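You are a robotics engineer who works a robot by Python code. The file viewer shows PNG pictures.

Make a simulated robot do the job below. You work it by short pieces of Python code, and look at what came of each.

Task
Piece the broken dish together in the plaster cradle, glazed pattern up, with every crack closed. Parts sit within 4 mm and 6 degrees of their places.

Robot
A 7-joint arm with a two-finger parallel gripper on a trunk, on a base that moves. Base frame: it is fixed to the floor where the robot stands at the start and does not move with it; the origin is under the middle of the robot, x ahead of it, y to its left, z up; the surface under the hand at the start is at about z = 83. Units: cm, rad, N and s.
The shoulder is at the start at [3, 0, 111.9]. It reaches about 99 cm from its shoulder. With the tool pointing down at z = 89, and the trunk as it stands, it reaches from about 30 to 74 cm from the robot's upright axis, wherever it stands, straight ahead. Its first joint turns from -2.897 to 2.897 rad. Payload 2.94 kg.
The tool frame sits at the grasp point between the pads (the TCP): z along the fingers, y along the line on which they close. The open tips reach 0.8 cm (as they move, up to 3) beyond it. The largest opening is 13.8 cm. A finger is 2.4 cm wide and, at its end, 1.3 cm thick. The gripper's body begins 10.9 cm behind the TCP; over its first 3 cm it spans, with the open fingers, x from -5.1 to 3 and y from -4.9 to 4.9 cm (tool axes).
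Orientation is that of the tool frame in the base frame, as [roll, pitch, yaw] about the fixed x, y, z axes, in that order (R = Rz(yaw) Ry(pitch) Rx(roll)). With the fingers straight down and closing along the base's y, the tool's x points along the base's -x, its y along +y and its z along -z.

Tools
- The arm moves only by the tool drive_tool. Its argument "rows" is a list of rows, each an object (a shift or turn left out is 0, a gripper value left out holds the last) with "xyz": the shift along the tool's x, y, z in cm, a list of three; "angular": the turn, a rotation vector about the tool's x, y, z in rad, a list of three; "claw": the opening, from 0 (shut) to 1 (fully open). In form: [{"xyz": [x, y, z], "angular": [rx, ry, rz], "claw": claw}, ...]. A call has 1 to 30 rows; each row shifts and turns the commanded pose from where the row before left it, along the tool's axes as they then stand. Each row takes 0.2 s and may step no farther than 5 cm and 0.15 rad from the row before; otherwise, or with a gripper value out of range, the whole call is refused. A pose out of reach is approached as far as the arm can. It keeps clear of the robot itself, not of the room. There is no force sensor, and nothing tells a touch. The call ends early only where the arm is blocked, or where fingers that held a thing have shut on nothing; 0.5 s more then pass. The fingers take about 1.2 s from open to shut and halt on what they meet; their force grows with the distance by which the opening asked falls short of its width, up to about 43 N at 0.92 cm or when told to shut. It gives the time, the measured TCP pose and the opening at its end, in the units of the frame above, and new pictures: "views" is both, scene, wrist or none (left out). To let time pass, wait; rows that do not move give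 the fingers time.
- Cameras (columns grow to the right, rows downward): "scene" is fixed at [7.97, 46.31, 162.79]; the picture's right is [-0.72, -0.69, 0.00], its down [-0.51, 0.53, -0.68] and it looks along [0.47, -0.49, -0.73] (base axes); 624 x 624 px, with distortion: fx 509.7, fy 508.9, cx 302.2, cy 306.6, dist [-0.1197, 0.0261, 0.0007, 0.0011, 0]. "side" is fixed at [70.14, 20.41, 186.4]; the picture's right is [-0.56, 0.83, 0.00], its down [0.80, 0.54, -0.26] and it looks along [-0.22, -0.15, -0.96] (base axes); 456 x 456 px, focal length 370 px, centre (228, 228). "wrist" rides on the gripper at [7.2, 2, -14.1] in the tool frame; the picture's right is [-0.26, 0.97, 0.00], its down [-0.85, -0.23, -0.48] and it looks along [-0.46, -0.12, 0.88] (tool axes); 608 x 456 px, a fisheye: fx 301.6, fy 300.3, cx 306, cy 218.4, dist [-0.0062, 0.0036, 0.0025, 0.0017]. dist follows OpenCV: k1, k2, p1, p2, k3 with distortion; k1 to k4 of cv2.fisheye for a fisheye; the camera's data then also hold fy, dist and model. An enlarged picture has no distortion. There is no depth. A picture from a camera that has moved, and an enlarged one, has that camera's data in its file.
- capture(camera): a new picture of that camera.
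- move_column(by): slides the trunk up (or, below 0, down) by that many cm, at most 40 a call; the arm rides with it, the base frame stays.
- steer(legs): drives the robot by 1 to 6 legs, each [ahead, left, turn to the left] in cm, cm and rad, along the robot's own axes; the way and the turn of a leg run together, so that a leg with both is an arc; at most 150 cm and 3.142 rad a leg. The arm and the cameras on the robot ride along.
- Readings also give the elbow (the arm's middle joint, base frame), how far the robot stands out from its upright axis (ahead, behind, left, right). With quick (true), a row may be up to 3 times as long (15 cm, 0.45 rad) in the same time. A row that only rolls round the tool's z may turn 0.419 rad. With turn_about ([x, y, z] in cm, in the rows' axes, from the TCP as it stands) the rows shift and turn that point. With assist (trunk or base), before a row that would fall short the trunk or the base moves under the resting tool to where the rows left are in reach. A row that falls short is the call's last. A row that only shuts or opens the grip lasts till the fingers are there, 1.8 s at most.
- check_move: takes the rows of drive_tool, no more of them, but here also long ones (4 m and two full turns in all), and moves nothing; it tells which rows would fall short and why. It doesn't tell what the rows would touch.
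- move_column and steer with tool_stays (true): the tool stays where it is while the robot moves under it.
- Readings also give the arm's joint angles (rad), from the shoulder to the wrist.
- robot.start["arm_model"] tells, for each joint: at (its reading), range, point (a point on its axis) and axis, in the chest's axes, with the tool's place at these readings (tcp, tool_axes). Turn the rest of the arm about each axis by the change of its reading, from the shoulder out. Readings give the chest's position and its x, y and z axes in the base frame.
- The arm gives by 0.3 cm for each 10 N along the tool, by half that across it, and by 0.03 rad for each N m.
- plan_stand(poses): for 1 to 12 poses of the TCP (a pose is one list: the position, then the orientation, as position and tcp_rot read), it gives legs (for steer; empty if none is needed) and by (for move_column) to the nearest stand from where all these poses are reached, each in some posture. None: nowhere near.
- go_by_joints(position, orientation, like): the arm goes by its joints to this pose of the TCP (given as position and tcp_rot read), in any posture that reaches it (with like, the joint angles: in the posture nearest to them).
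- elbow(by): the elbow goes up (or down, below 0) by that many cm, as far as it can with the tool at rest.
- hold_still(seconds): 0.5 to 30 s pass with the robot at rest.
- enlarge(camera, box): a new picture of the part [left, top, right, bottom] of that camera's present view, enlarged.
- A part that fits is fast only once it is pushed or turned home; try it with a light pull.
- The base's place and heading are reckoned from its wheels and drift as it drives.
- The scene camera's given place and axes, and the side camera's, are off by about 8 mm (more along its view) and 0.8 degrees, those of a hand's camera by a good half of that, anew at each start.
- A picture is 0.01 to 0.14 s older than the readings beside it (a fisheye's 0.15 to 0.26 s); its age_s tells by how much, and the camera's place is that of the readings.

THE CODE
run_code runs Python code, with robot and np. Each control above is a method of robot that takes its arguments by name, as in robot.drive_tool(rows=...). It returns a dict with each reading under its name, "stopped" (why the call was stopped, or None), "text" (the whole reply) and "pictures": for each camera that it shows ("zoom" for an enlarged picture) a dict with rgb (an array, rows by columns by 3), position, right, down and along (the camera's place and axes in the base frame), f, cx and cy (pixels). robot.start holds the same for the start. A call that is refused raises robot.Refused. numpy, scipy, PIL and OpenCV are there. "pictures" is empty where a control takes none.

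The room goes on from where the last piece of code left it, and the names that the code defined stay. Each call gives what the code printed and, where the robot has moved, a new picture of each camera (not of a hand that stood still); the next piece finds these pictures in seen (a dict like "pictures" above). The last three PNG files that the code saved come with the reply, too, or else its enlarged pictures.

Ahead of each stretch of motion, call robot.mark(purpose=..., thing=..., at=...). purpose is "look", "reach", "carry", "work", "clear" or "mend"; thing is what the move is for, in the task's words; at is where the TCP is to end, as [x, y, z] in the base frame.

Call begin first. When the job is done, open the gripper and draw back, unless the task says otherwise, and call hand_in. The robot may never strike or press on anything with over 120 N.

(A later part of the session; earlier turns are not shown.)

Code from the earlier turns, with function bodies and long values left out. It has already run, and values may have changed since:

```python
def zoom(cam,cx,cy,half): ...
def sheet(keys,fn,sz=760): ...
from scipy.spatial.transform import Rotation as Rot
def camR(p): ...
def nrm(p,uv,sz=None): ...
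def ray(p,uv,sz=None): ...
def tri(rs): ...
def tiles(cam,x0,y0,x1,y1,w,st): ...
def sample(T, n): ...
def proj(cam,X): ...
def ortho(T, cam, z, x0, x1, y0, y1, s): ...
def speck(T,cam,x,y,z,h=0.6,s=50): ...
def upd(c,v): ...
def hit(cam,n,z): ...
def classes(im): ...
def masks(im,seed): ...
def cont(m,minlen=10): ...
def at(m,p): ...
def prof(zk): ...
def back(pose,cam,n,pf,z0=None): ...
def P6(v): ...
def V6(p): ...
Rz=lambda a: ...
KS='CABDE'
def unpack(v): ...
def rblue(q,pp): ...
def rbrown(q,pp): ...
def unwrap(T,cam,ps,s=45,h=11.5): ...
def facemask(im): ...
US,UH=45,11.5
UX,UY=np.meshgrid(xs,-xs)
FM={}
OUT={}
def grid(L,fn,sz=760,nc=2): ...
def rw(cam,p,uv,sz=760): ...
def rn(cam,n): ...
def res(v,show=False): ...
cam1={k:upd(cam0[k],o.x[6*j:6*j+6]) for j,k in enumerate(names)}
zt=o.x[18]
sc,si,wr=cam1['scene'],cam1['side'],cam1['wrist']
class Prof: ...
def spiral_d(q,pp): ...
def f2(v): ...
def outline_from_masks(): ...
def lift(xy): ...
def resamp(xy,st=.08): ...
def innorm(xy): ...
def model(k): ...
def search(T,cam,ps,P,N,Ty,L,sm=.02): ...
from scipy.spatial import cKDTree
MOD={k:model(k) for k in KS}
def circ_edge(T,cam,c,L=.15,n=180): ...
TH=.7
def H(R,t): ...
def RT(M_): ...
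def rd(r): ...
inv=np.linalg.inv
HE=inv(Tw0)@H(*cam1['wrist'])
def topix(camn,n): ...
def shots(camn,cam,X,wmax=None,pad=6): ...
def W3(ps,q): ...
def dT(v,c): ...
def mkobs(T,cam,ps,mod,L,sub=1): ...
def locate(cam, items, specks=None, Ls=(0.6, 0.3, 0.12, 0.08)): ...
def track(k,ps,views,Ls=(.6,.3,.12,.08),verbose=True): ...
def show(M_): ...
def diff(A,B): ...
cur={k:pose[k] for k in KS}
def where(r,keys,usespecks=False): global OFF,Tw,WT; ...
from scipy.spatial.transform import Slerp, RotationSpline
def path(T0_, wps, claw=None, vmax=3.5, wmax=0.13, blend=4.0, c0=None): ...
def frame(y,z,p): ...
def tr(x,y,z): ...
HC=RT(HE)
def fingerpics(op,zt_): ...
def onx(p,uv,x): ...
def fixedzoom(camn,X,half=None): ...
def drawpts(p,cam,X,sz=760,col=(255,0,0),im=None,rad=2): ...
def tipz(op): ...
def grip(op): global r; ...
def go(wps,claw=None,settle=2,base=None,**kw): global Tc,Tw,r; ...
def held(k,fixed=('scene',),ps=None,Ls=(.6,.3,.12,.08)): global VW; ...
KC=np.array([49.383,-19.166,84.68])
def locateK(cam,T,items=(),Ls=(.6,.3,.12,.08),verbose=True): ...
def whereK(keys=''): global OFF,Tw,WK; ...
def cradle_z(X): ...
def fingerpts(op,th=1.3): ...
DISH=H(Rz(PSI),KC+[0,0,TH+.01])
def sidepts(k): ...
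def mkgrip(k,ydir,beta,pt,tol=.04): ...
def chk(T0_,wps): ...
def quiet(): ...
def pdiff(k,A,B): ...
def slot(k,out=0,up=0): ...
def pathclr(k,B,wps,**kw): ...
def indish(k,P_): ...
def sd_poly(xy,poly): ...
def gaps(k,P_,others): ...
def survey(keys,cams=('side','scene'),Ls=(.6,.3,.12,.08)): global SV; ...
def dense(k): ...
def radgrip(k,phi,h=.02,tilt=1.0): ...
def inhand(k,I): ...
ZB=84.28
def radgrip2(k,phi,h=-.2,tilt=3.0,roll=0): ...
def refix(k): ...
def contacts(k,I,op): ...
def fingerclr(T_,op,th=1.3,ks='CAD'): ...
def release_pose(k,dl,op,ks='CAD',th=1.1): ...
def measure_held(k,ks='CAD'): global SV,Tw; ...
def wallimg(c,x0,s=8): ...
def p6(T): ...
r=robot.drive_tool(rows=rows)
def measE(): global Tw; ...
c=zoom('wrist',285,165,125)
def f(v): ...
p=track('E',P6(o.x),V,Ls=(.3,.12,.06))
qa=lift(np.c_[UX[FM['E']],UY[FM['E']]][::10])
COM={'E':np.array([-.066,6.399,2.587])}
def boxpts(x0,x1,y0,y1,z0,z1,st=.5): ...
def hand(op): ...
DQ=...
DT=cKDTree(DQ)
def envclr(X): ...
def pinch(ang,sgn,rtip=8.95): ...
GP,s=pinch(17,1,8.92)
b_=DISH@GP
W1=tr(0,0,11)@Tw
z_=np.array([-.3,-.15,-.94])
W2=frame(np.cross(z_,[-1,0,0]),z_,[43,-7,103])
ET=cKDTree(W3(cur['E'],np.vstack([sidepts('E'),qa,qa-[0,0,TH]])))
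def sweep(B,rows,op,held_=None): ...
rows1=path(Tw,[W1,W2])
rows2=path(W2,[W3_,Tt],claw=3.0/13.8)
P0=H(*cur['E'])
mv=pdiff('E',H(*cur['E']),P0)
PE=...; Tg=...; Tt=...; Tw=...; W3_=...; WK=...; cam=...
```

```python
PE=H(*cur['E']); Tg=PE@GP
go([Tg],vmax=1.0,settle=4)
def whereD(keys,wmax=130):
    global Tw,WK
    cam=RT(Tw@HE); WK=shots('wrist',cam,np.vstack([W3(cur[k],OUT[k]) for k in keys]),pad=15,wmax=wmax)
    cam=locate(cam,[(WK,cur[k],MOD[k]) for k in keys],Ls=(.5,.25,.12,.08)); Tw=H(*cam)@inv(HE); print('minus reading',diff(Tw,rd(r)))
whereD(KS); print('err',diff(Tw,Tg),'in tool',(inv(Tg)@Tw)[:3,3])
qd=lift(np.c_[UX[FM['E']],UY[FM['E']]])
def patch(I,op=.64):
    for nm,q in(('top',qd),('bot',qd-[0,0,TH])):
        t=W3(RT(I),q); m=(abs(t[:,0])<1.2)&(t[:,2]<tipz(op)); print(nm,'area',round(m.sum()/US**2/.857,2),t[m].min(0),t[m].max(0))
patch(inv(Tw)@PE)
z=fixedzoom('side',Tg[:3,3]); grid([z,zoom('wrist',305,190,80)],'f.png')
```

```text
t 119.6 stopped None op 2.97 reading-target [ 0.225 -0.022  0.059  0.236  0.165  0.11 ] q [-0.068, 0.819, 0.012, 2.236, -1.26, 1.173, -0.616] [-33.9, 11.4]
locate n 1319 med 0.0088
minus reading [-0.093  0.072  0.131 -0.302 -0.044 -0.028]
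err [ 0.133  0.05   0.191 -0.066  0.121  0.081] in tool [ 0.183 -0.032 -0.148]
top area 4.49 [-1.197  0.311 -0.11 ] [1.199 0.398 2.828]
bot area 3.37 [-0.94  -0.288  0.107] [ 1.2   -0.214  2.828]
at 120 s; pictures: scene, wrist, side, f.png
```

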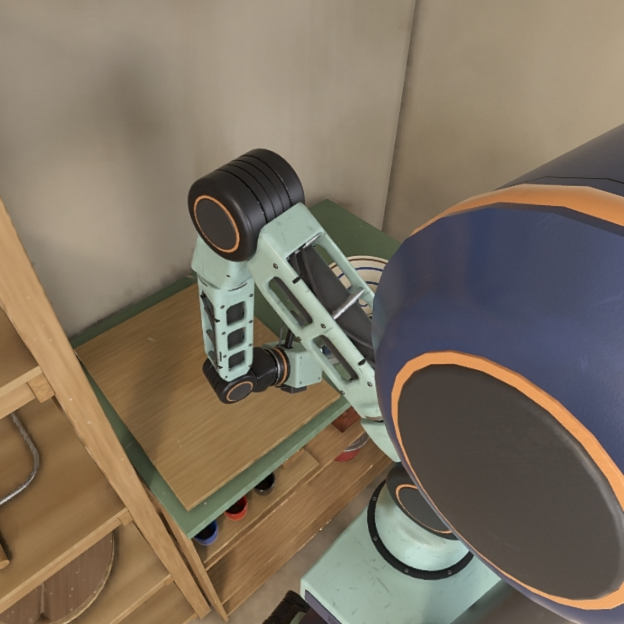

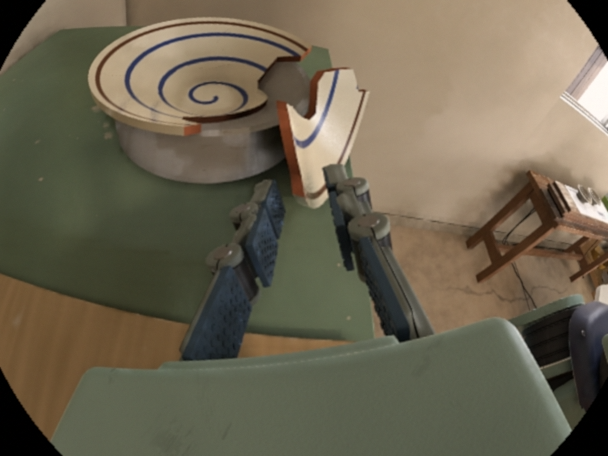

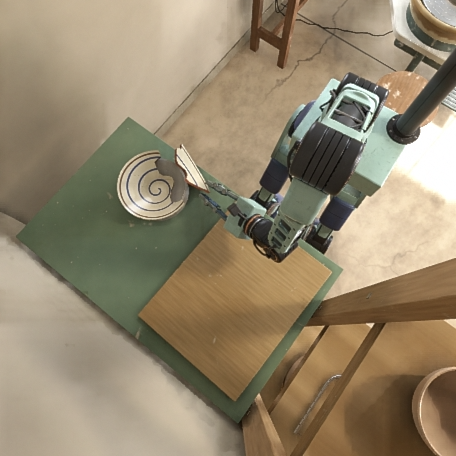

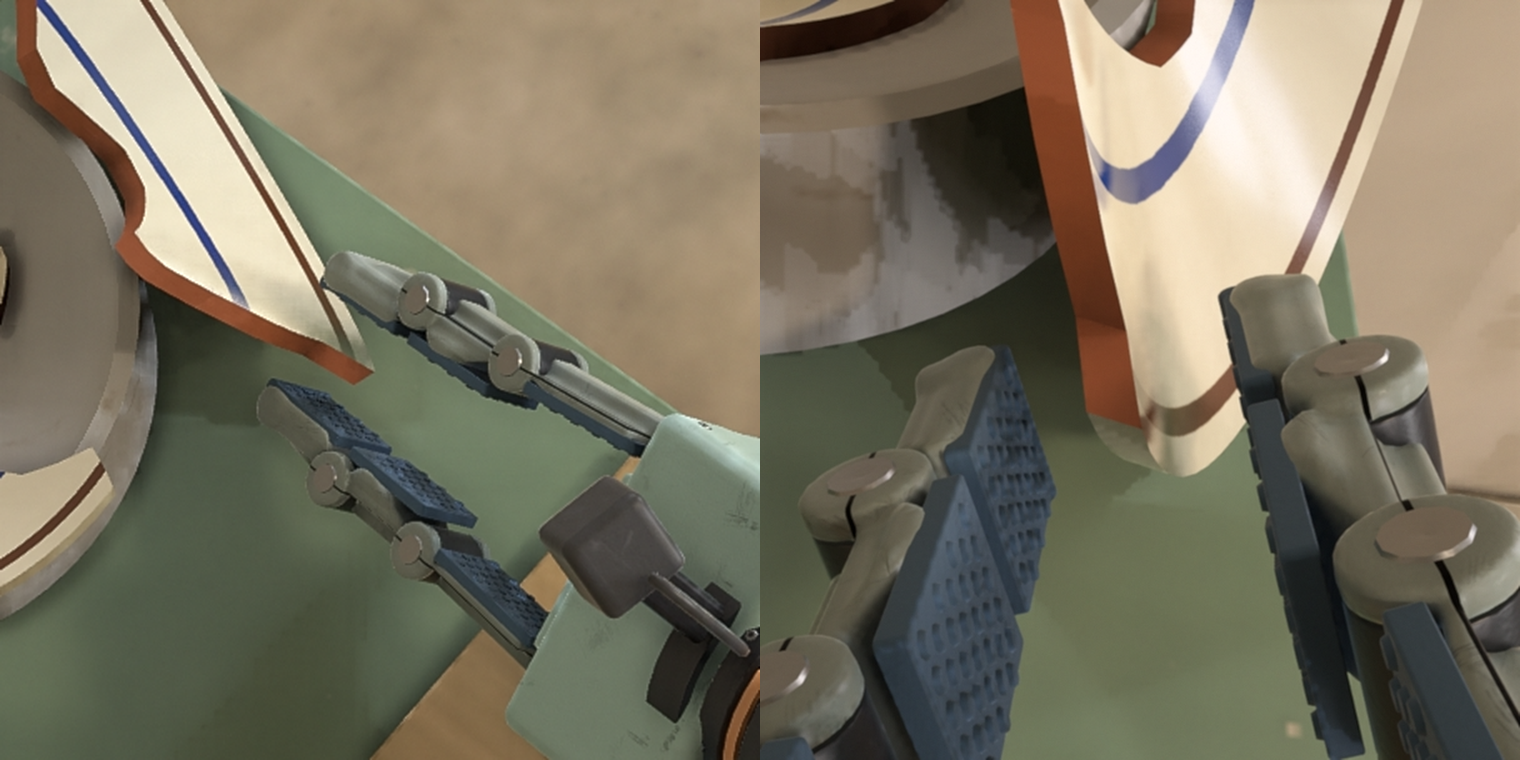

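```python
go([Tg@tr(0,0,.03)],claw=1.5/13.8,settle=4); whereD(KS); e=(inv(Tg)@Tw)[:3,3]; print('in tool',e,diff(Tw,Tg)); patch(inv(Tw)@PE)
def trackE(P_,Ls=(.5,.25,.12,.06)):
    cam=RT(Tw@HE); X=W3(RT(P_),OUT['E']); global VE
    VE=[(shots('wrist',cam,X,pad=15,wmax=130),cam)]+[(shots(c_,cam1[c_],X),cam1[c_]) for c_ in('side','scene')]
    return H(*track('E',RT(P_),VE,Ls))
if abs(e[1])<.15 and abs(e).max()<.2:
    grip(0); whereD('CABD'); P1=trackE(PE); print('closing moved',pdiff('E',P1,PE)); I1=inv(Tw)@P1; patch(I1)
    if r['opening']>.3:
        go([tr(-.1,.1,1.0)@Tw],vmax=.5,settle=3); whereD('CABD'); P2=trackE(Tw@I1); print('slip',pdiff('E',P2,Tw@I1)); I2=inv(Tw)@P2; patch(I2)
        print(envclr(W3(RT(P2),np.vstack([sidepts('E'),qa-[0,0,TH]]))))
z=fixedzoom('side',Tg[:3,3]); grid([z,zoom('wrist',305,190,80)],'f.png')
```

```text
t 120.9 stopped None op 1.45 reading-target [-0.089 -0.035 -0.198  0.236  0.165  0.11 ] q [-0.07, 0.827, 0.01, 2.238, -1.264, 1.169, -0.606] [-33.9, 11.4]
locate n 1307 med 0.0086
minus reading [ 0.032  0.126  0.104 -0.295 -0.036  0.003]
in tool [-0.139  0.005 -0.001] [-0.062  0.064 -0.107 -0.059  0.129  0.112]
top area 4.09 [-1.101  0.275 -0.257] [1.2   0.387 2.828]
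bot area 2.79 [-0.7   -0.324  0.211] [ 1.2   -0.238  2.828]
grip 122.1 None 0.68
locate n 1022 med 0.007
minus reading [ 0.068  0.146  0.06  -0.313 -0.032 -0.074]
track E n [603, 797, 2] of 1148 med 0.0079
closing moved [-0.089  0.027 -0.033 -0.664 -1.072 -0.635]
top area 4.14 [-1.121  0.273 -0.233] [1.2   0.372 2.828]
bot area 2.79 [-0.707 -0.32   0.204] [ 1.2   -0.252  2.828]
t 123.6 stopped None op 0.63 reading-target [-0.048 -0.186 -0.01   0.656 -0.087  0.134] q [-0.068, 0.794, 0.014, 2.253, -1.255, 1.173, -0.625] [-33.9, 11.4]
locate n 1059 med 0.0071
minus reading [ 0.056  0.185 -0.03  -0.374 -0.043 -0.092]
track E n [585, 788, 0] of 1148 med 0.0091
slip [ 0.066 -0.061 -0.128  0.631 -0.491  0.62 ]
top area 4.05 [-1.119  0.278 -0.18 ] [1.2   0.406 2.828]
bot area 2.75 [-0.705 -0.317  0.219] [ 1.2   -0.222  2.828]
[0.653 0.411 4.015]
at 124 s; pictures: scene, wrist, side, f.png
```

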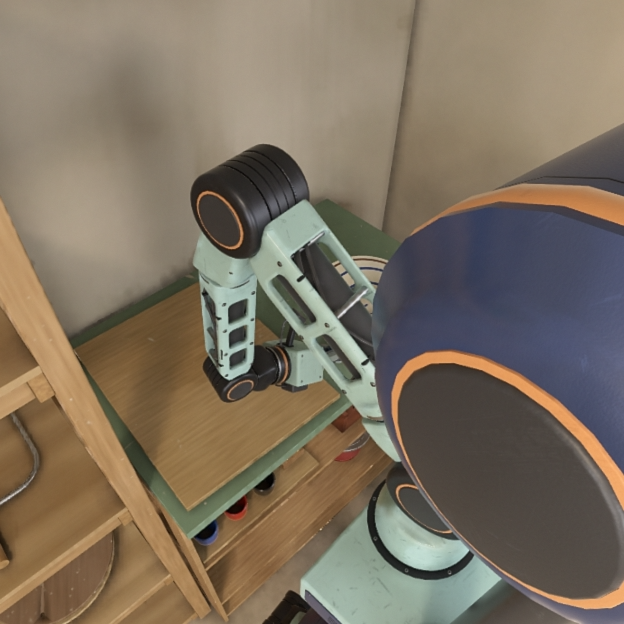

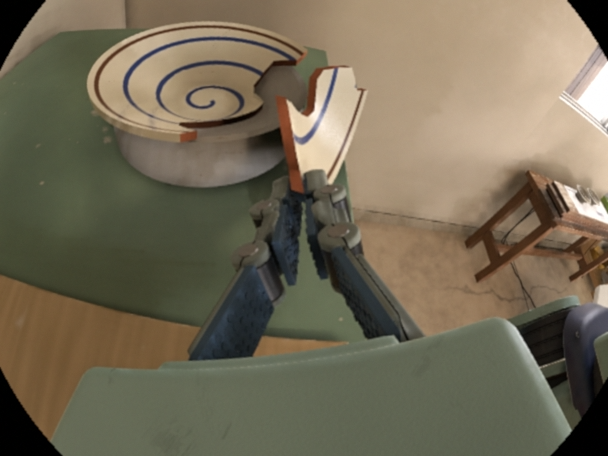

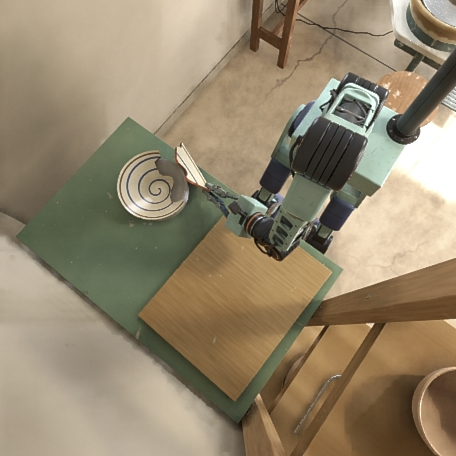

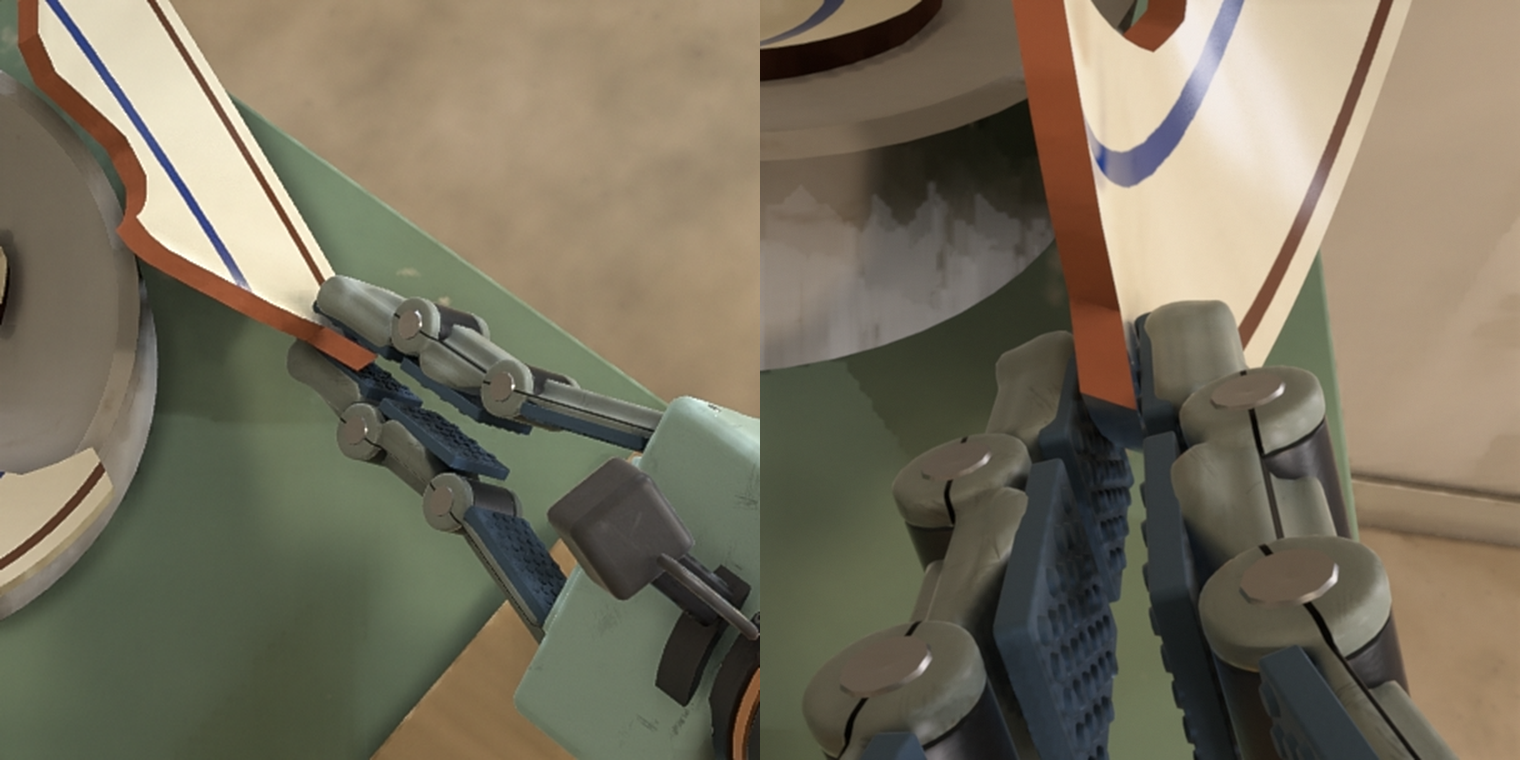

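```python
Ia=H(*track('E',RT(I2),[(VE[0][0],HC)],Ls=(.1,.06)))
r=robot.hold_still(seconds=2); print(r['opening'])
P3=trackE(P2,Ls=(.3,.12,.06)); Ib=H(*track('E',RT(I2),[(VE[0][0],HC)],Ls=(.2,.1,.06))); print('creep',pdiff('E',P3,P2),pdiff('E',Ib,Ia))
INH=inv(Tw)@P3
def mid(Pa,Pb,t,com):
    R=Slerp([0,1],Rot.from_matrix([Pa[:3,:3],Pb[:3,:3]]))(t).as_matrix(); return H(R,np.array(com)-R@COM['E'])
Pp=slot('E',1.2,2.6); print(W3(RT(P3),COM['E']),W3(RT(Pp),COM['E']))
wpsP=[mid(P3,Pp,.15,[39.9,-13.2,91.0]),mid(P3,Pp,.5,[42,-14.6,92.8]),mid(P3,Pp,1,W3(RT(Pp),COM['E'])+[0,0,1.2]),Pp]
wps=[P_@inv(INH) for P_ in wpsP]; rows=path(Tw,wps,vmax=1.2,wmax=.09,blend=2); print(len(rows),chk(Tw,wps)); print(sweep(Tw,rows,.64,INH))
for dl,h in((1.2,.2),(.6,.1),(.2,.05),(0,0)):
    T_=slot('E',dl,.6*dl+h)@inv(INH); print(dl,{k:envclr(W3(RT(T_),v)).round(2).tolist() for k,v in hand(.64).items()},envclr(W3(RT(T_),hand(1.8)['f-'])))
quiet()
```

```text
track E n [583] of 1148 med 0.0032
0.63
track E n [584, 786, 1] of 1148 med 0.0066
track E n [580] of 1148 med 0.0024
creep [ 0.002 -0.007 -0.01   0.011  0.009  0.043] [ 0.002 -0.001 -0.009  0.124 -0.05  -0.063]
[ 39.734 -13.414  87.523] [ 42.844 -15.295  90.577]
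23 every row is in reach
[[2.9 3.3 3.9 4.7 5.7 6.5 6.9 7.3 7.7 8.1 8.5 8.7 8.7 8.7 8.5 8.4 8.2 8.1 7.6 7.  6.5 6.2 6. ]
 [4.1 4.1 4.2 4.5 4.9 5.1 5.1 5.  4.9 4.9 5.  4.9 4.7 4.4 4.2 4.  3.9 3.7 3.6 3.3 2.9 2.6 2.5]
 [5.7 5.7 5.7 5.7 5.8 5.7 5.4 5.  4.7 4.5 4.3 4.1 3.8 3.6 3.3 3.1 2.9 2.8 2.6 2.4 2.2 2.1 2. ]
 [0.8 1.2 1.8 2.8 3.9 4.7 5.3 5.9 6.5 7.1 7.7 8.1 8.3 8.1 7.8 7.5 7.1 6.7 6.3 5.9 5.4 5.1 4.9]
 [0.5 0.7 1.  1.6 2.2 2.7 2.8 2.9 3.  3.3 3.5 3.6 3.6 3.4 3.3 3.2 3.1 3.1 3.  2.8 2.4 2.  1.9]
 [4.  4.2 4.4 4.8 5.3 5.6 5.3 5.1 4.9 4.8 4.7 4.5 4.2 3.9 3.6 3.3 3.1 2.8 2.5 2.1 1.8 1.4 1.3]]
1.2 {'f-': [4.81, 1.51, 1.3], 'f+': [6.66, 1.97, 1.28], 'body': [4.34, 11.01, 8.84], 'cam': [6.91, 11.57, 9.62], 'wrist': [5.46, 19.03, 16.96]} [4.366 1.462 1.532]
0.6 {'f-': [4.43, 0.9, 0.71], 'f+': [6.2, 1.42, 0.53], 'body': [3.88, 10.77, 8.61], 'cam': [6.45, 11.61, 9.66], 'wrist': [5.0, 18.94, 16.9]} [3.906 0.853 0.969]
0.2 {'f-': [4.14, 0.51, 0.31], 'f+': [5.91, 1.12, 0.1], 'body': [3.59, 10.62, 8.47], 'cam': [6.16, 11.64, 9.69], 'wrist': [4.71, 18.9, 16.86]} [3.616 0.5   0.708]
0 {'f-': [3.97, 0.31, 0.14], 'f+': [5.74, 0.95, 0.02], 'body': [3.42, 10.55, 8.4], 'cam': [5.99, 11.64, 9.69], 'wrist': [4.54, 18.87, 16.83]} [3.446 0.359 0.696]
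at 126 s; pictures: scene, wrist, side, q.png
```

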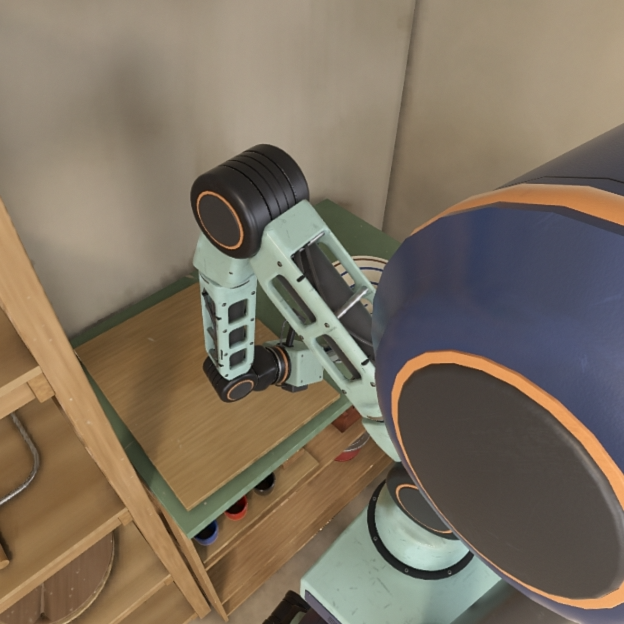

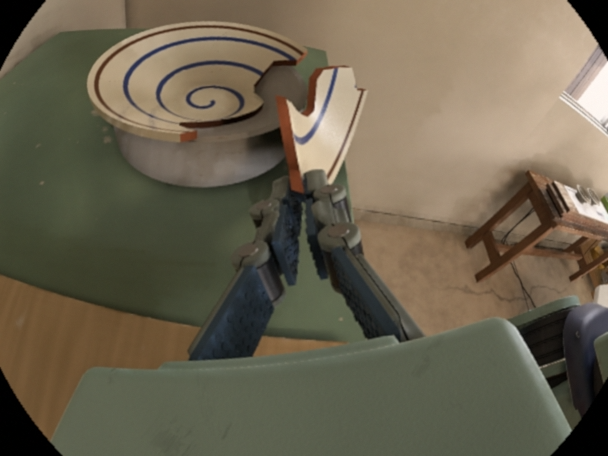

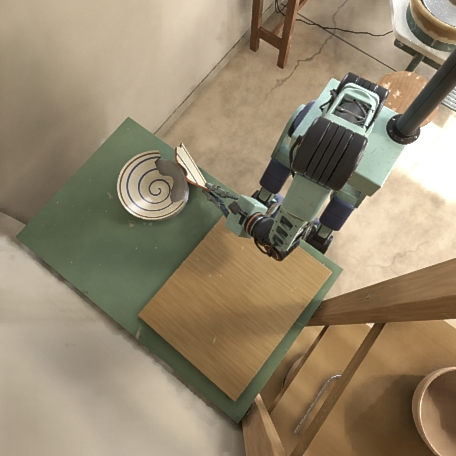

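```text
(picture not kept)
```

```python
wps[-1]=tr(0,0,.6)@wps[-1]
robot.mark(purpose='carry',thing='last rim shard of the dish',at=(DISH@inv(INH))[:3,3].tolist())
go(wps,vmax=1.2,wmax=.09,blend=2,settle=4); print(r['elbow'])
Tw=tr(0,.1,.05)@rd(r); whereD('CABD'); P_=trackE(Tw@INH,Ls=(.8,.5,.25,.12,.06)); print('slip',pdiff('E',P_,Tw@INH),'in dish',indish('E',P_),gaps('E',P_,'CAD'))
z=fixedzoom('side',W3(RT(P_),COM['E'])+[3,-1,0],45); zw=zoom('wrist',310,140,130); cam=RT(Tw@HE)
grid([drawpts(z,si,W3(RT(P_),OUT['E'][::4]),rad=1),drawpts(zw,cam,W3(RT(P_),OUT['E'][::4]),rad=1)],'f.png')
```

```text
t 131.1 stopped None op 0.63 reading-target [ 0.013 -0.291 -0.154  0.171  0.142  0.193] q [0.222, 1.012, 0.138, 1.539, -0.899, 1.733, -2.433] [-33.9, 11.4]
[44.31, 10.24, 128.29]
locate n 284 med 0.0046
minus reading [ 0.041  0.162  0.105 -0.123 -0.019 -0.01 ]
track E n [354, 845, 0] of 1148 med 0.0046
slip [ 0.051  0.021 -0.004 -0.014 -0.194  0.053] in dish [-0.058  1.028  3.15  -0.043 -0.066  0.236] {'cradle': np.float64(2.537), 'C': (0.56, 0.83, 1.05), 'A': (0.11, 0.73, 1.05), 'D': (0.11, 0.71, 1.07)}
at 131 s; pictures: scene, wrist, side, f.png
```

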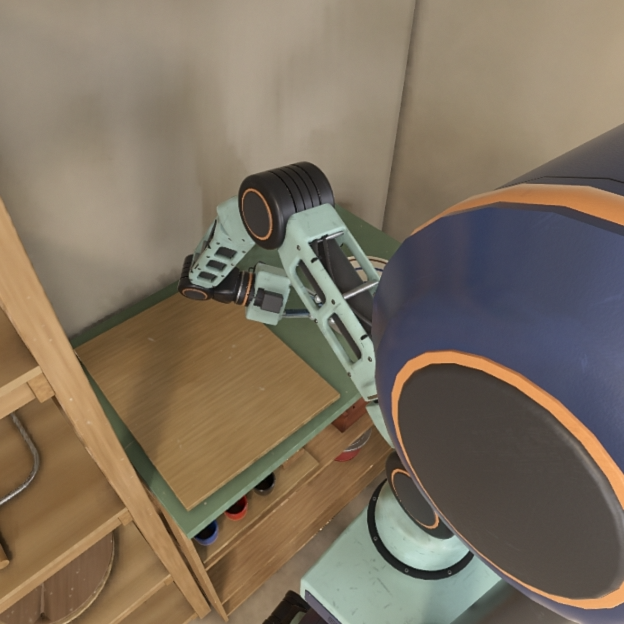

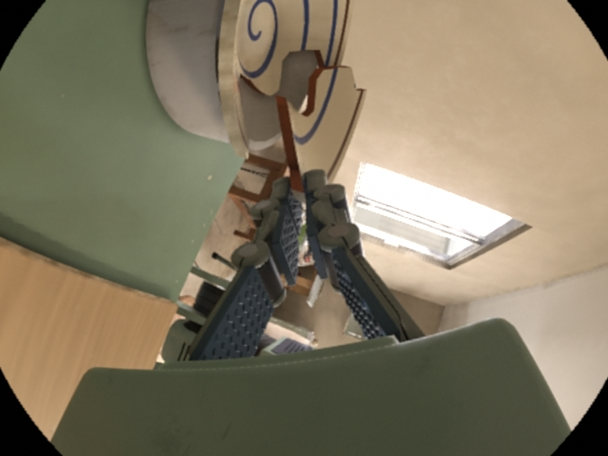

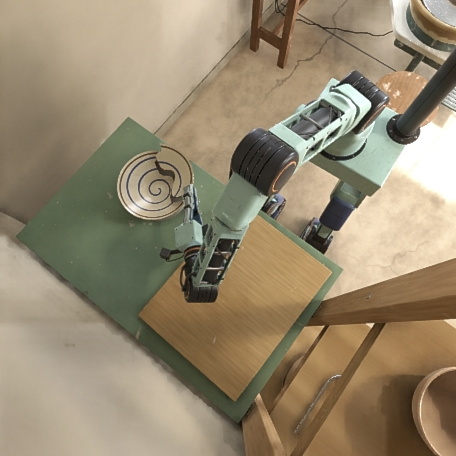

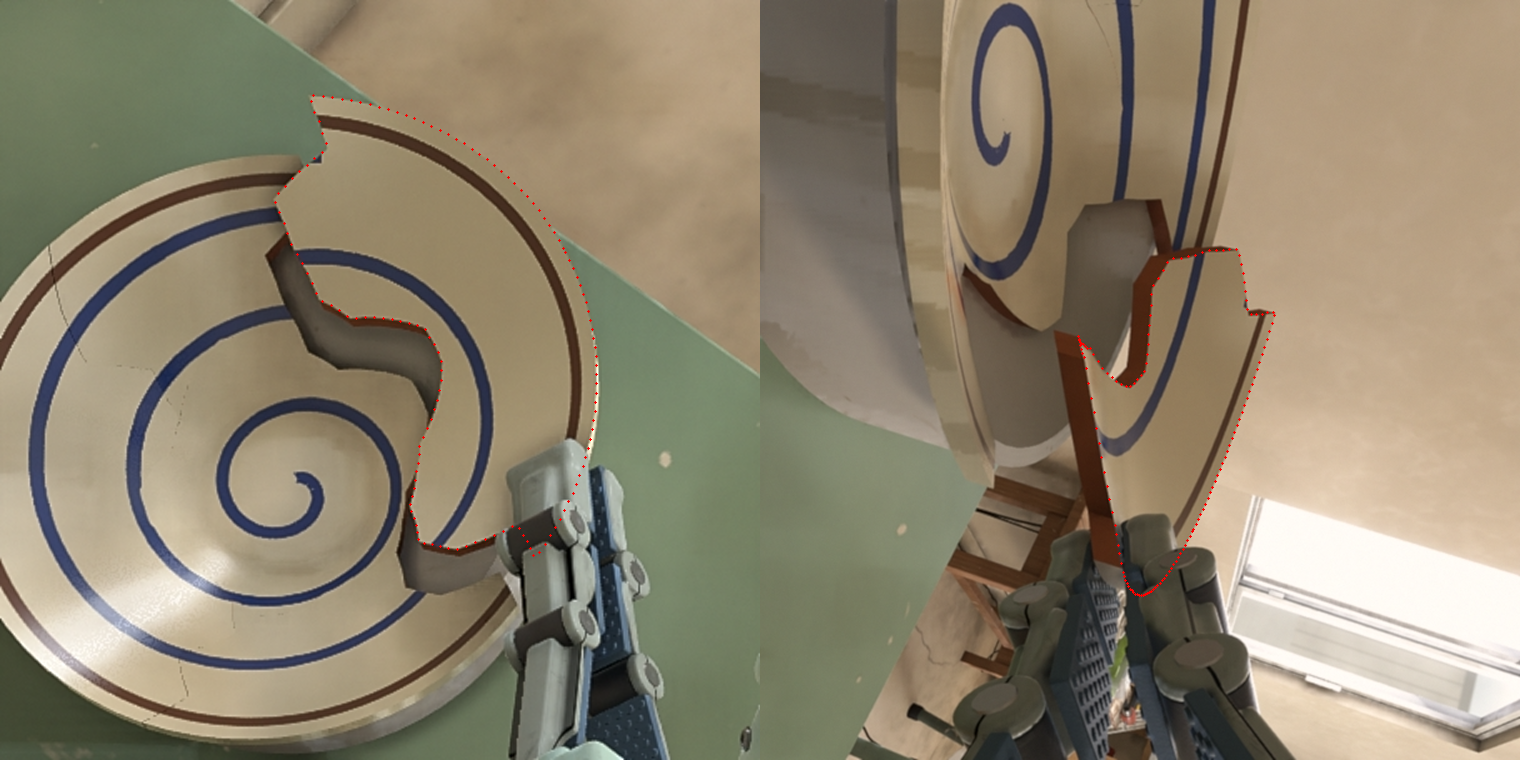

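```python
INH=inv(Tw)@P_
def measP():
    global INH
    whereD('CABD'); P_=trackE(Tw@INH); print('slip',pdiff('E',P_,Tw@INH)); g=gaps('E',P_,'CAD'); print('in dish',indish('E',P_),g); INH=inv(Tw)@P_
    z=fixedzoom('side',KC+[-1,.5,4],42); zw=zoom('wrist',290,130,125); grid([z,zw],'f.png'); return P_,g
go([slot('E',1.35,.81+.38)@inv(INH)],vmax=.6,settle=4)
P_,g=measP()
```

```text
t 133.2 stopped None op 0.63 reading-target [-0.048 -0.032  0.075  0.049 -0.185  0.132] q [0.218, 1.047, 0.136, 1.538, -0.895, 1.712, -2.405] [-33.9, 11.4]
locate n 216 med 0.0049
minus reading [-0.041  0.093  0.037  0.053 -0.004  0.03 ]
track E n [365, 862, 1] of 1148 med 0.0051
slip [-0.012 -0.005 -0.006 -0.014  0.077  0.086]
in dish [-0.023  1.437  1.268 -0.05  -0.133  0.248] {'cradle': np.float64(0.41), 'C': (0.78, 1.16, 1.46), 'A': (0.22, 1.05, 1.47), 'D': (0.18, 0.98, 1.48)}
at 133 s; pictures: scene, wrist, side, f.png
```

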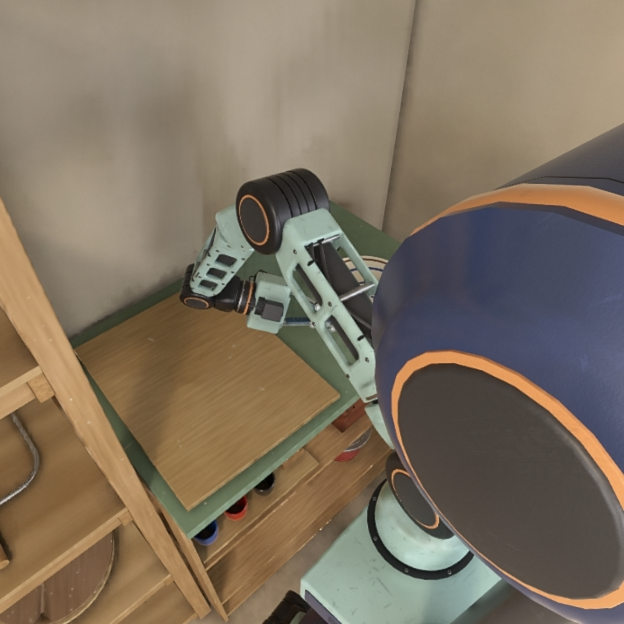

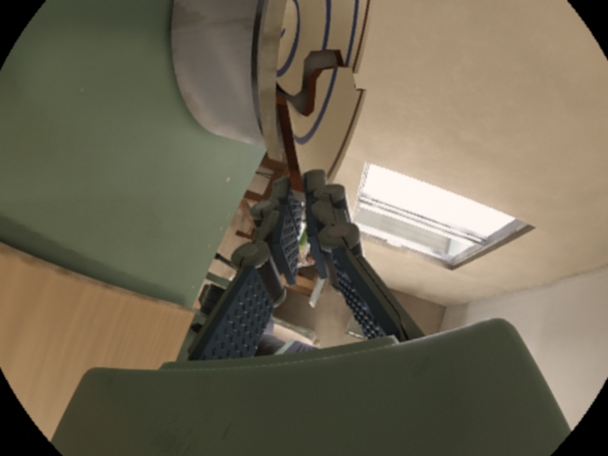

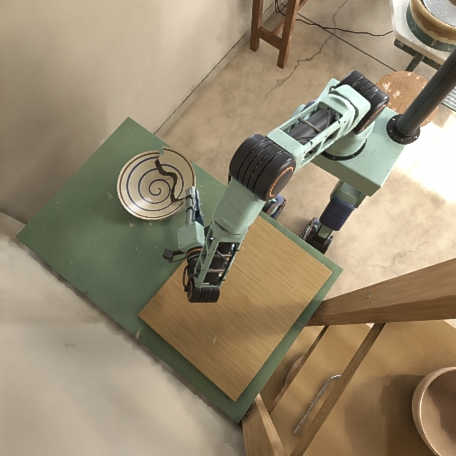

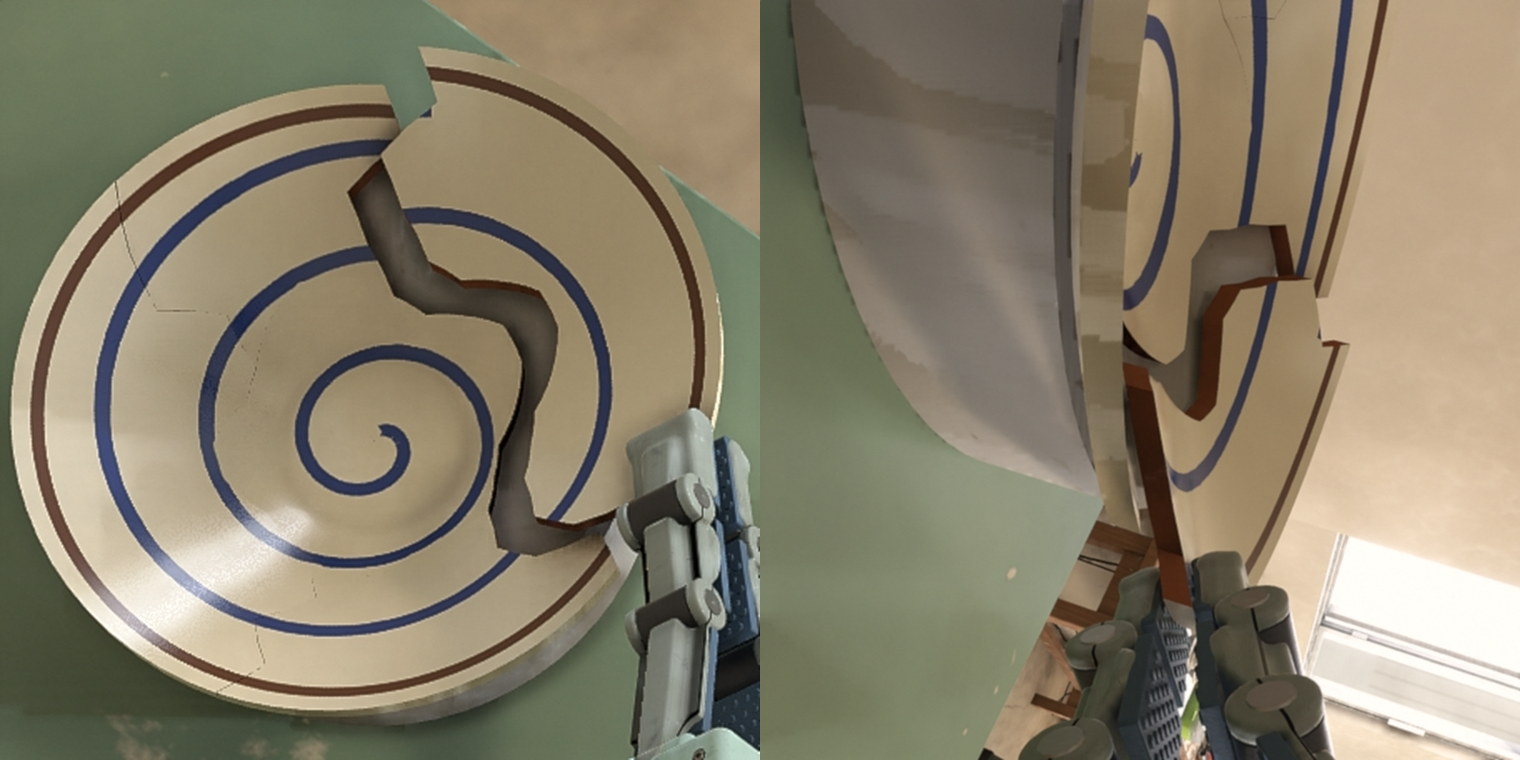

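```python
def sl(dl,h): return slot('E',dl,.6*dl+h)@tr(-.01,0,0)@inv(INH)
go([sl(1.25,.12),sl(.65,.06)],vmax=.25,blend=.1,settle=4)
P_,g=measP()
```

```text
t 135.7 stopped None op 0.63 reading-target [ 0.08  -0.138 -0.109  0.094  0.288 -0.198] q [0.22, 1.089, 0.129, 1.48, -0.899, 1.724, -2.423] [-33.9, 11.4]
locate n 262 med 0.0068
minus reading [ 0.01   0.086  0.043 -0.107 -0.189 -0.088]
track E n [353, 931, 2] of 1148 med 0.0049
slip [-0.009  0.007 -0.006  0.012 -0.02  -0.009]
in dish [-0.022  0.604  0.388  0.068  0.042 -0.296] {'cradle': np.float64(0.027), 'C': (0.33, 0.5, 0.64), 'A': (0.06, 0.47, 0.72), 'D': (0.03, 0.36, 0.6)}
at 136 s; pictures: scene, wrist, side, f.png
```

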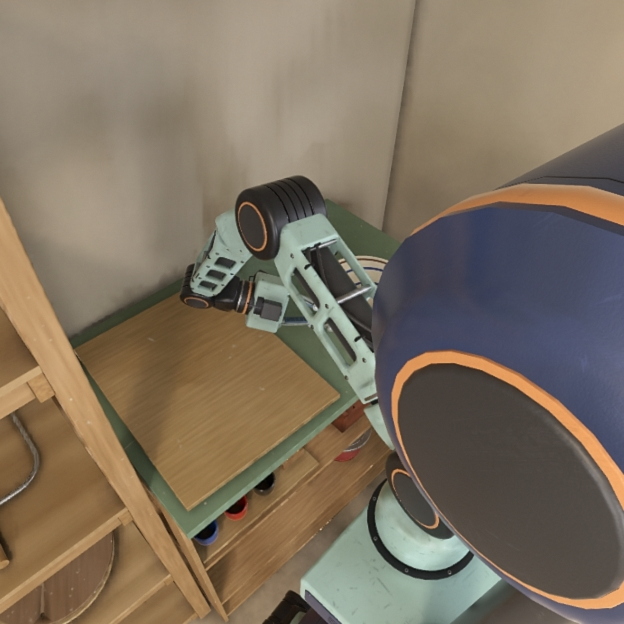

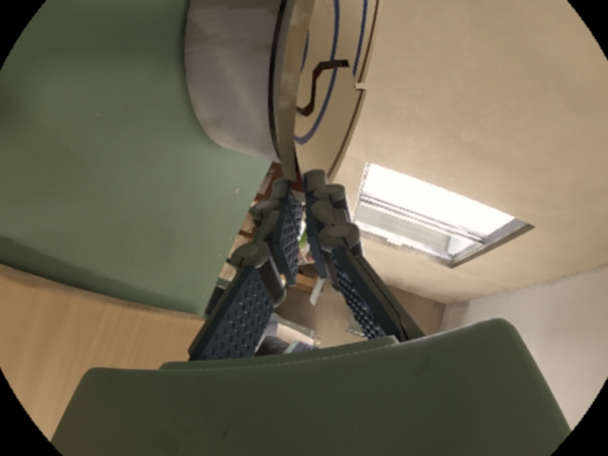

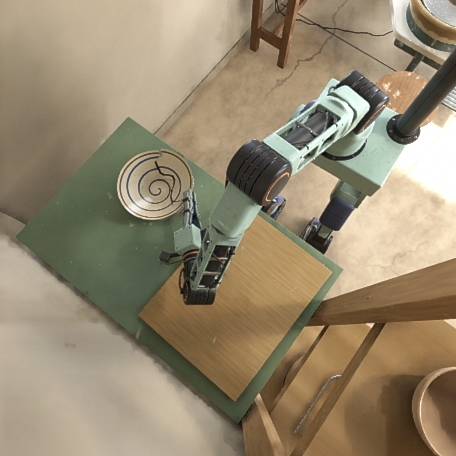

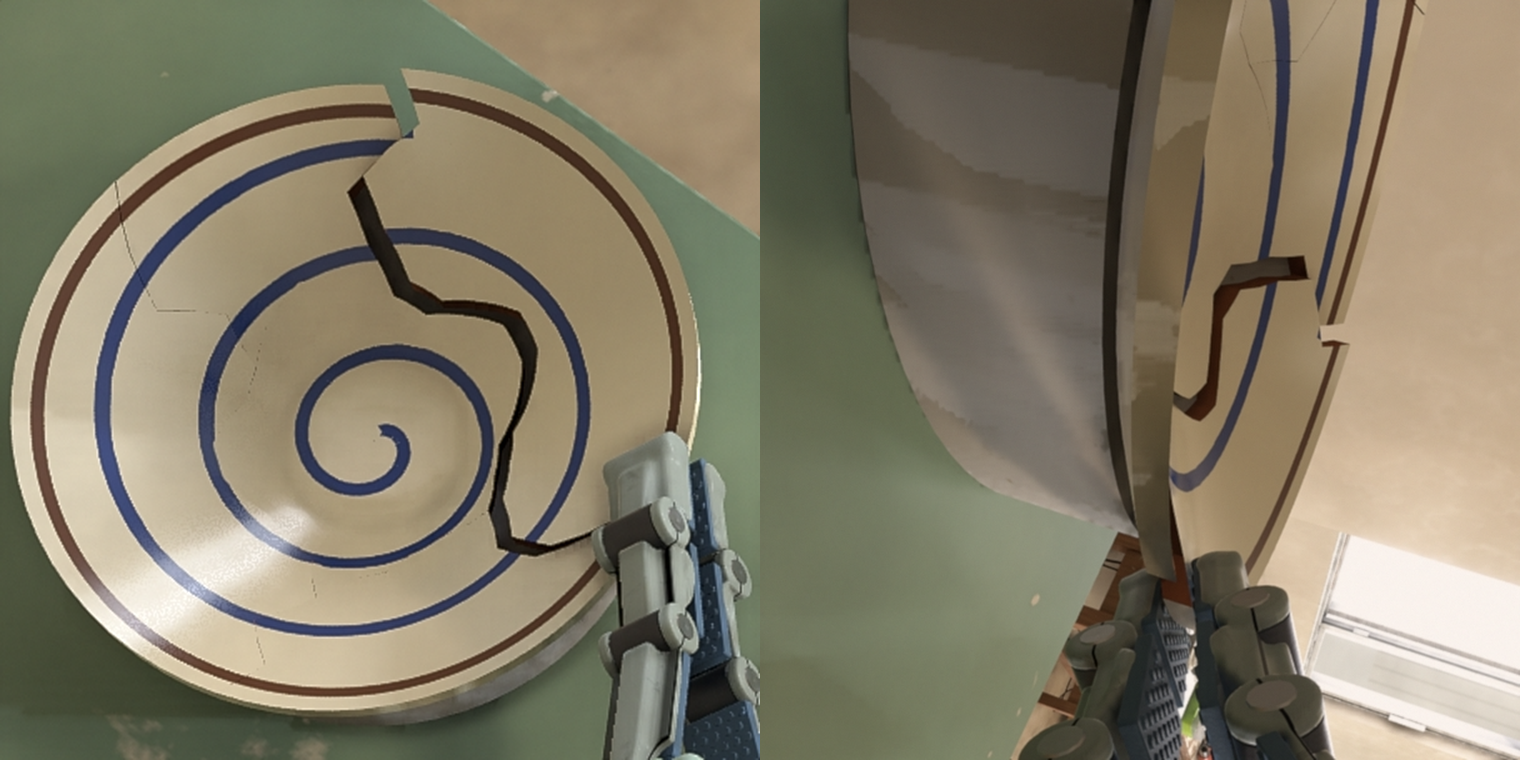

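```python
robot.mark(purpose='clear',thing='last rim shard of the dish',at=Tw[:3,3].tolist())
grip(2.0)
cam=RT(Tw@HE); X=W3(RT(DISH),np.vstack([OUT[k] for k in KS])); V=[(shots('wrist',cam,X,wmax=130),cam),(shots('side',si,X),si)]
cur['E']=RT(slot('E',.15,.09))
for k in KS: q_=track(k,cur[k],V,Ls=(.5,.25,.12,.06) if k=='E' else (.2,.1,.06)); print(k,indish(k,H(*q_)))
cur['E']=q_; print(gaps('E',H(*q_),'CAD'))
z=fixedzoom('side',KC+[0,0,4],42); zw=zoom('wrist',290,130,125); grid([z,zw],'f.png')
```

```text
grip 136.7 None 1.98
track C n [136, 451] of 770 med 0.0063
C [-0.01   0.002 -0.03  -0.311 -0.048  0.227]
track A n [383, 468] of 664 med 0.0062
A [ 0.027 -0.058 -0.027 -0.319 -0.502  0.757]
track B n [48, 781] of 1193 med 0.0066
B [ 0.097  0.043 -0.033  0.35   0.111  0.801]
track D n [0, 508] of 765 med 0.0064
D [-0.051 -0.027 -0.078 -0.072  0.069 -0.242]
track E n [332, 716] of 1148 med 0.0057
E [-0.004 -0.041 -0.051 -0.362  0.052 -0.123]
{'cradle': np.float64(-0.034), 'C': (-0.05, -0.02, 0.03), 'A': (-0.05, -0.01, 0.06), 'D': (-0.12, -0.08, -0.01)}
at 137 s; pictures: scene, wrist, side, f.png
```

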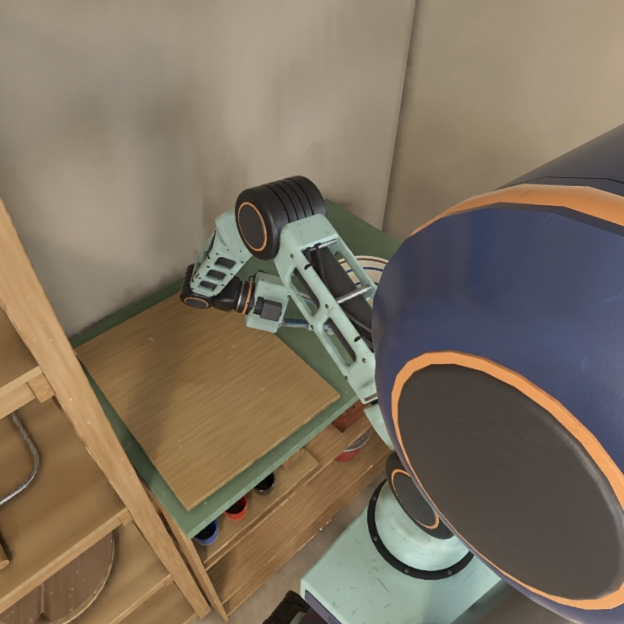

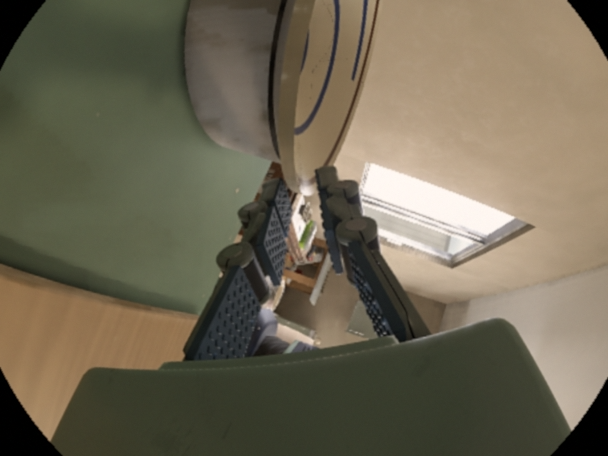

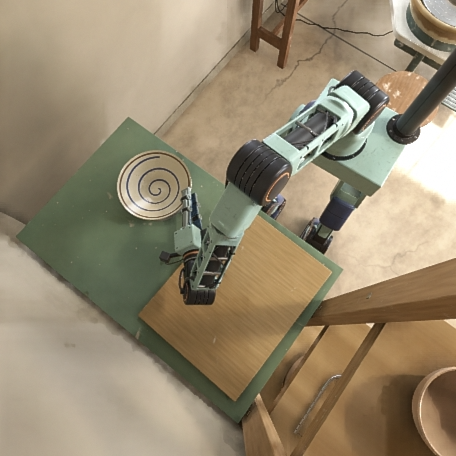

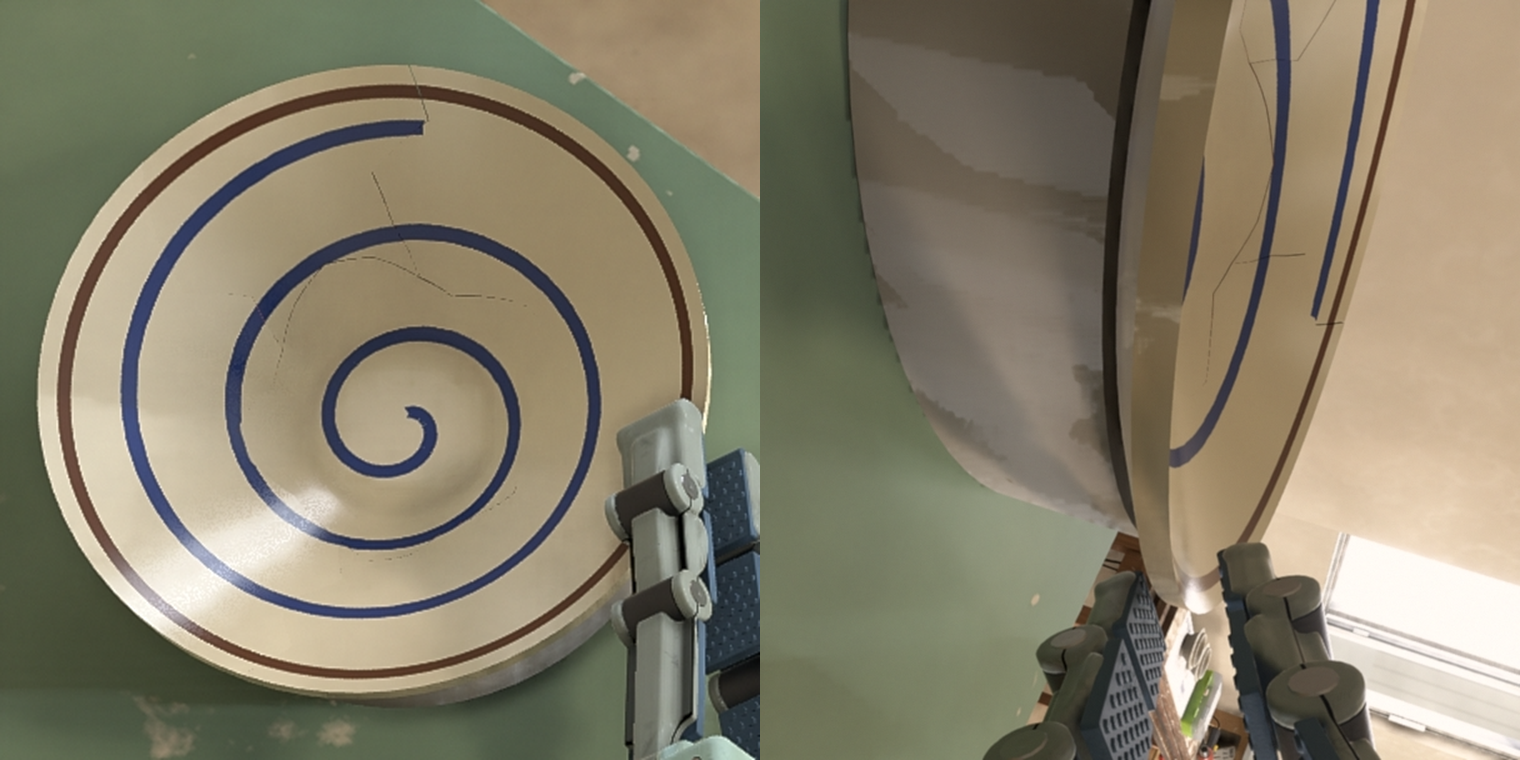

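```python
for k in KS: cur[k]=RT(DISH@tr(0,0,-.03))
ET=cKDTree(W3(cur['E'],np.vstack([sidepts('E'),qa,qa-[0,0,TH]])))
a=Tw@tr(-3,0,-4); b=tr(1,5,14)@a
rows=path(Tw,[a,b],vmax=2,blend=3); s_=sweep(Tw,rows,2.0); print(s_); s2=sweep(Tw,rows,13.8); print(s2[:,-5:]); ck=chk(Tw,[a,b]); print(ck)
if s_.min()>.3 and s2[:,-4:].min()>3 and ck.startswith('every'):
    robot.mark(purpose='clear',thing='the dish',at=b[:3,3].tolist())
    go([a,b],vmax=2,blend=3,claw=1,c0=.72,settle=5)
    X=W3(RT(DISH),np.vstack([OUT[k] for k in KS])); V=[(shots(c_,cam1[c_],X),cam1[c_]) for c_ in('side','scene')]
    cam=RT(tr(0,.1,.05)@rd(r)@HE); WK=shots('wrist',cam,X,pad=12,wmax=130)
    cam=locate(cam,[(WK,cur[k],MOD[k]) for k in KS]); V.append((WK,cam))
    for k in KS: print(k,indish(k,H(*track(k,cur[k],V,Ls=(.2,.1,.06)))))
    grid([fixedzoom('side',KC+[0,0,4],42),unwrap(WK,cam,RT(DISH),s=35)],'f.png')
```

```text
[[ 3.9  4.4  4.8  5.6  7.   8.7 10.3 11.7 13.2 14.7 16.3 17.8 18.7 19. ]
 [ 1.1  2.   3.5  5.1  6.6  8.   9.5 11.  12.6 14.3 15.9 17.4 18.4 18.7]
 [ 1.   1.6  2.5  3.6  4.7  5.9  7.3  8.7 10.3 11.9 13.6 15.1 16.  16.3]
 [ 0.5  0.5  1.5  3.   4.3  5.7  7.1  8.6 10.2 11.8 13.5 15.  15.9 16.3]]
[[10.3 12.  13.4 14.3 14.7]
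 [14.8 16.2 17.4 18.2 18.5]
 [12.6 13.9 15.1 15.9 16.2]
 [12.5 13.9 15.1 15.9 16.2]]
every row is in reach
t 140.6 stopped None op 13.79 reading-target [-0.065  0.075 -0.007  0.2   -0.185  0.397] q [0.061, 0.784, 0.152, 1.501, -0.771, 1.988, -2.534] [-33.9, 11.4]
locate n 580 med 0.0066
track C n [464, 0, 216] of 770 med 0.0072
C [-0.007  0.006 -0.022 -0.324 -0.108 -0.08 ]
track A n [465, 0, 236] of 664 med 0.0055
A [ 0.031 -0.026 -0.019  0.133 -0.146  0.26 ]
track B n [775, 155, 0] of 1193 med 0.0057
B [ 0.079  0.045 -0.026  0.319  0.052  0.615]
track D n [485, 3, 128] of 765 med 0.0058
D [-0.041 -0.003 -0.061 -0.153  0.008 -0.02 ]
track E n [738, 4, 573] of 1148 med 0.0104
E [ 0.049 -0.039 -0.006 -0.041  0.234 -0.299]
at 141 s; pictures: scene, wrist, side, f.png
```

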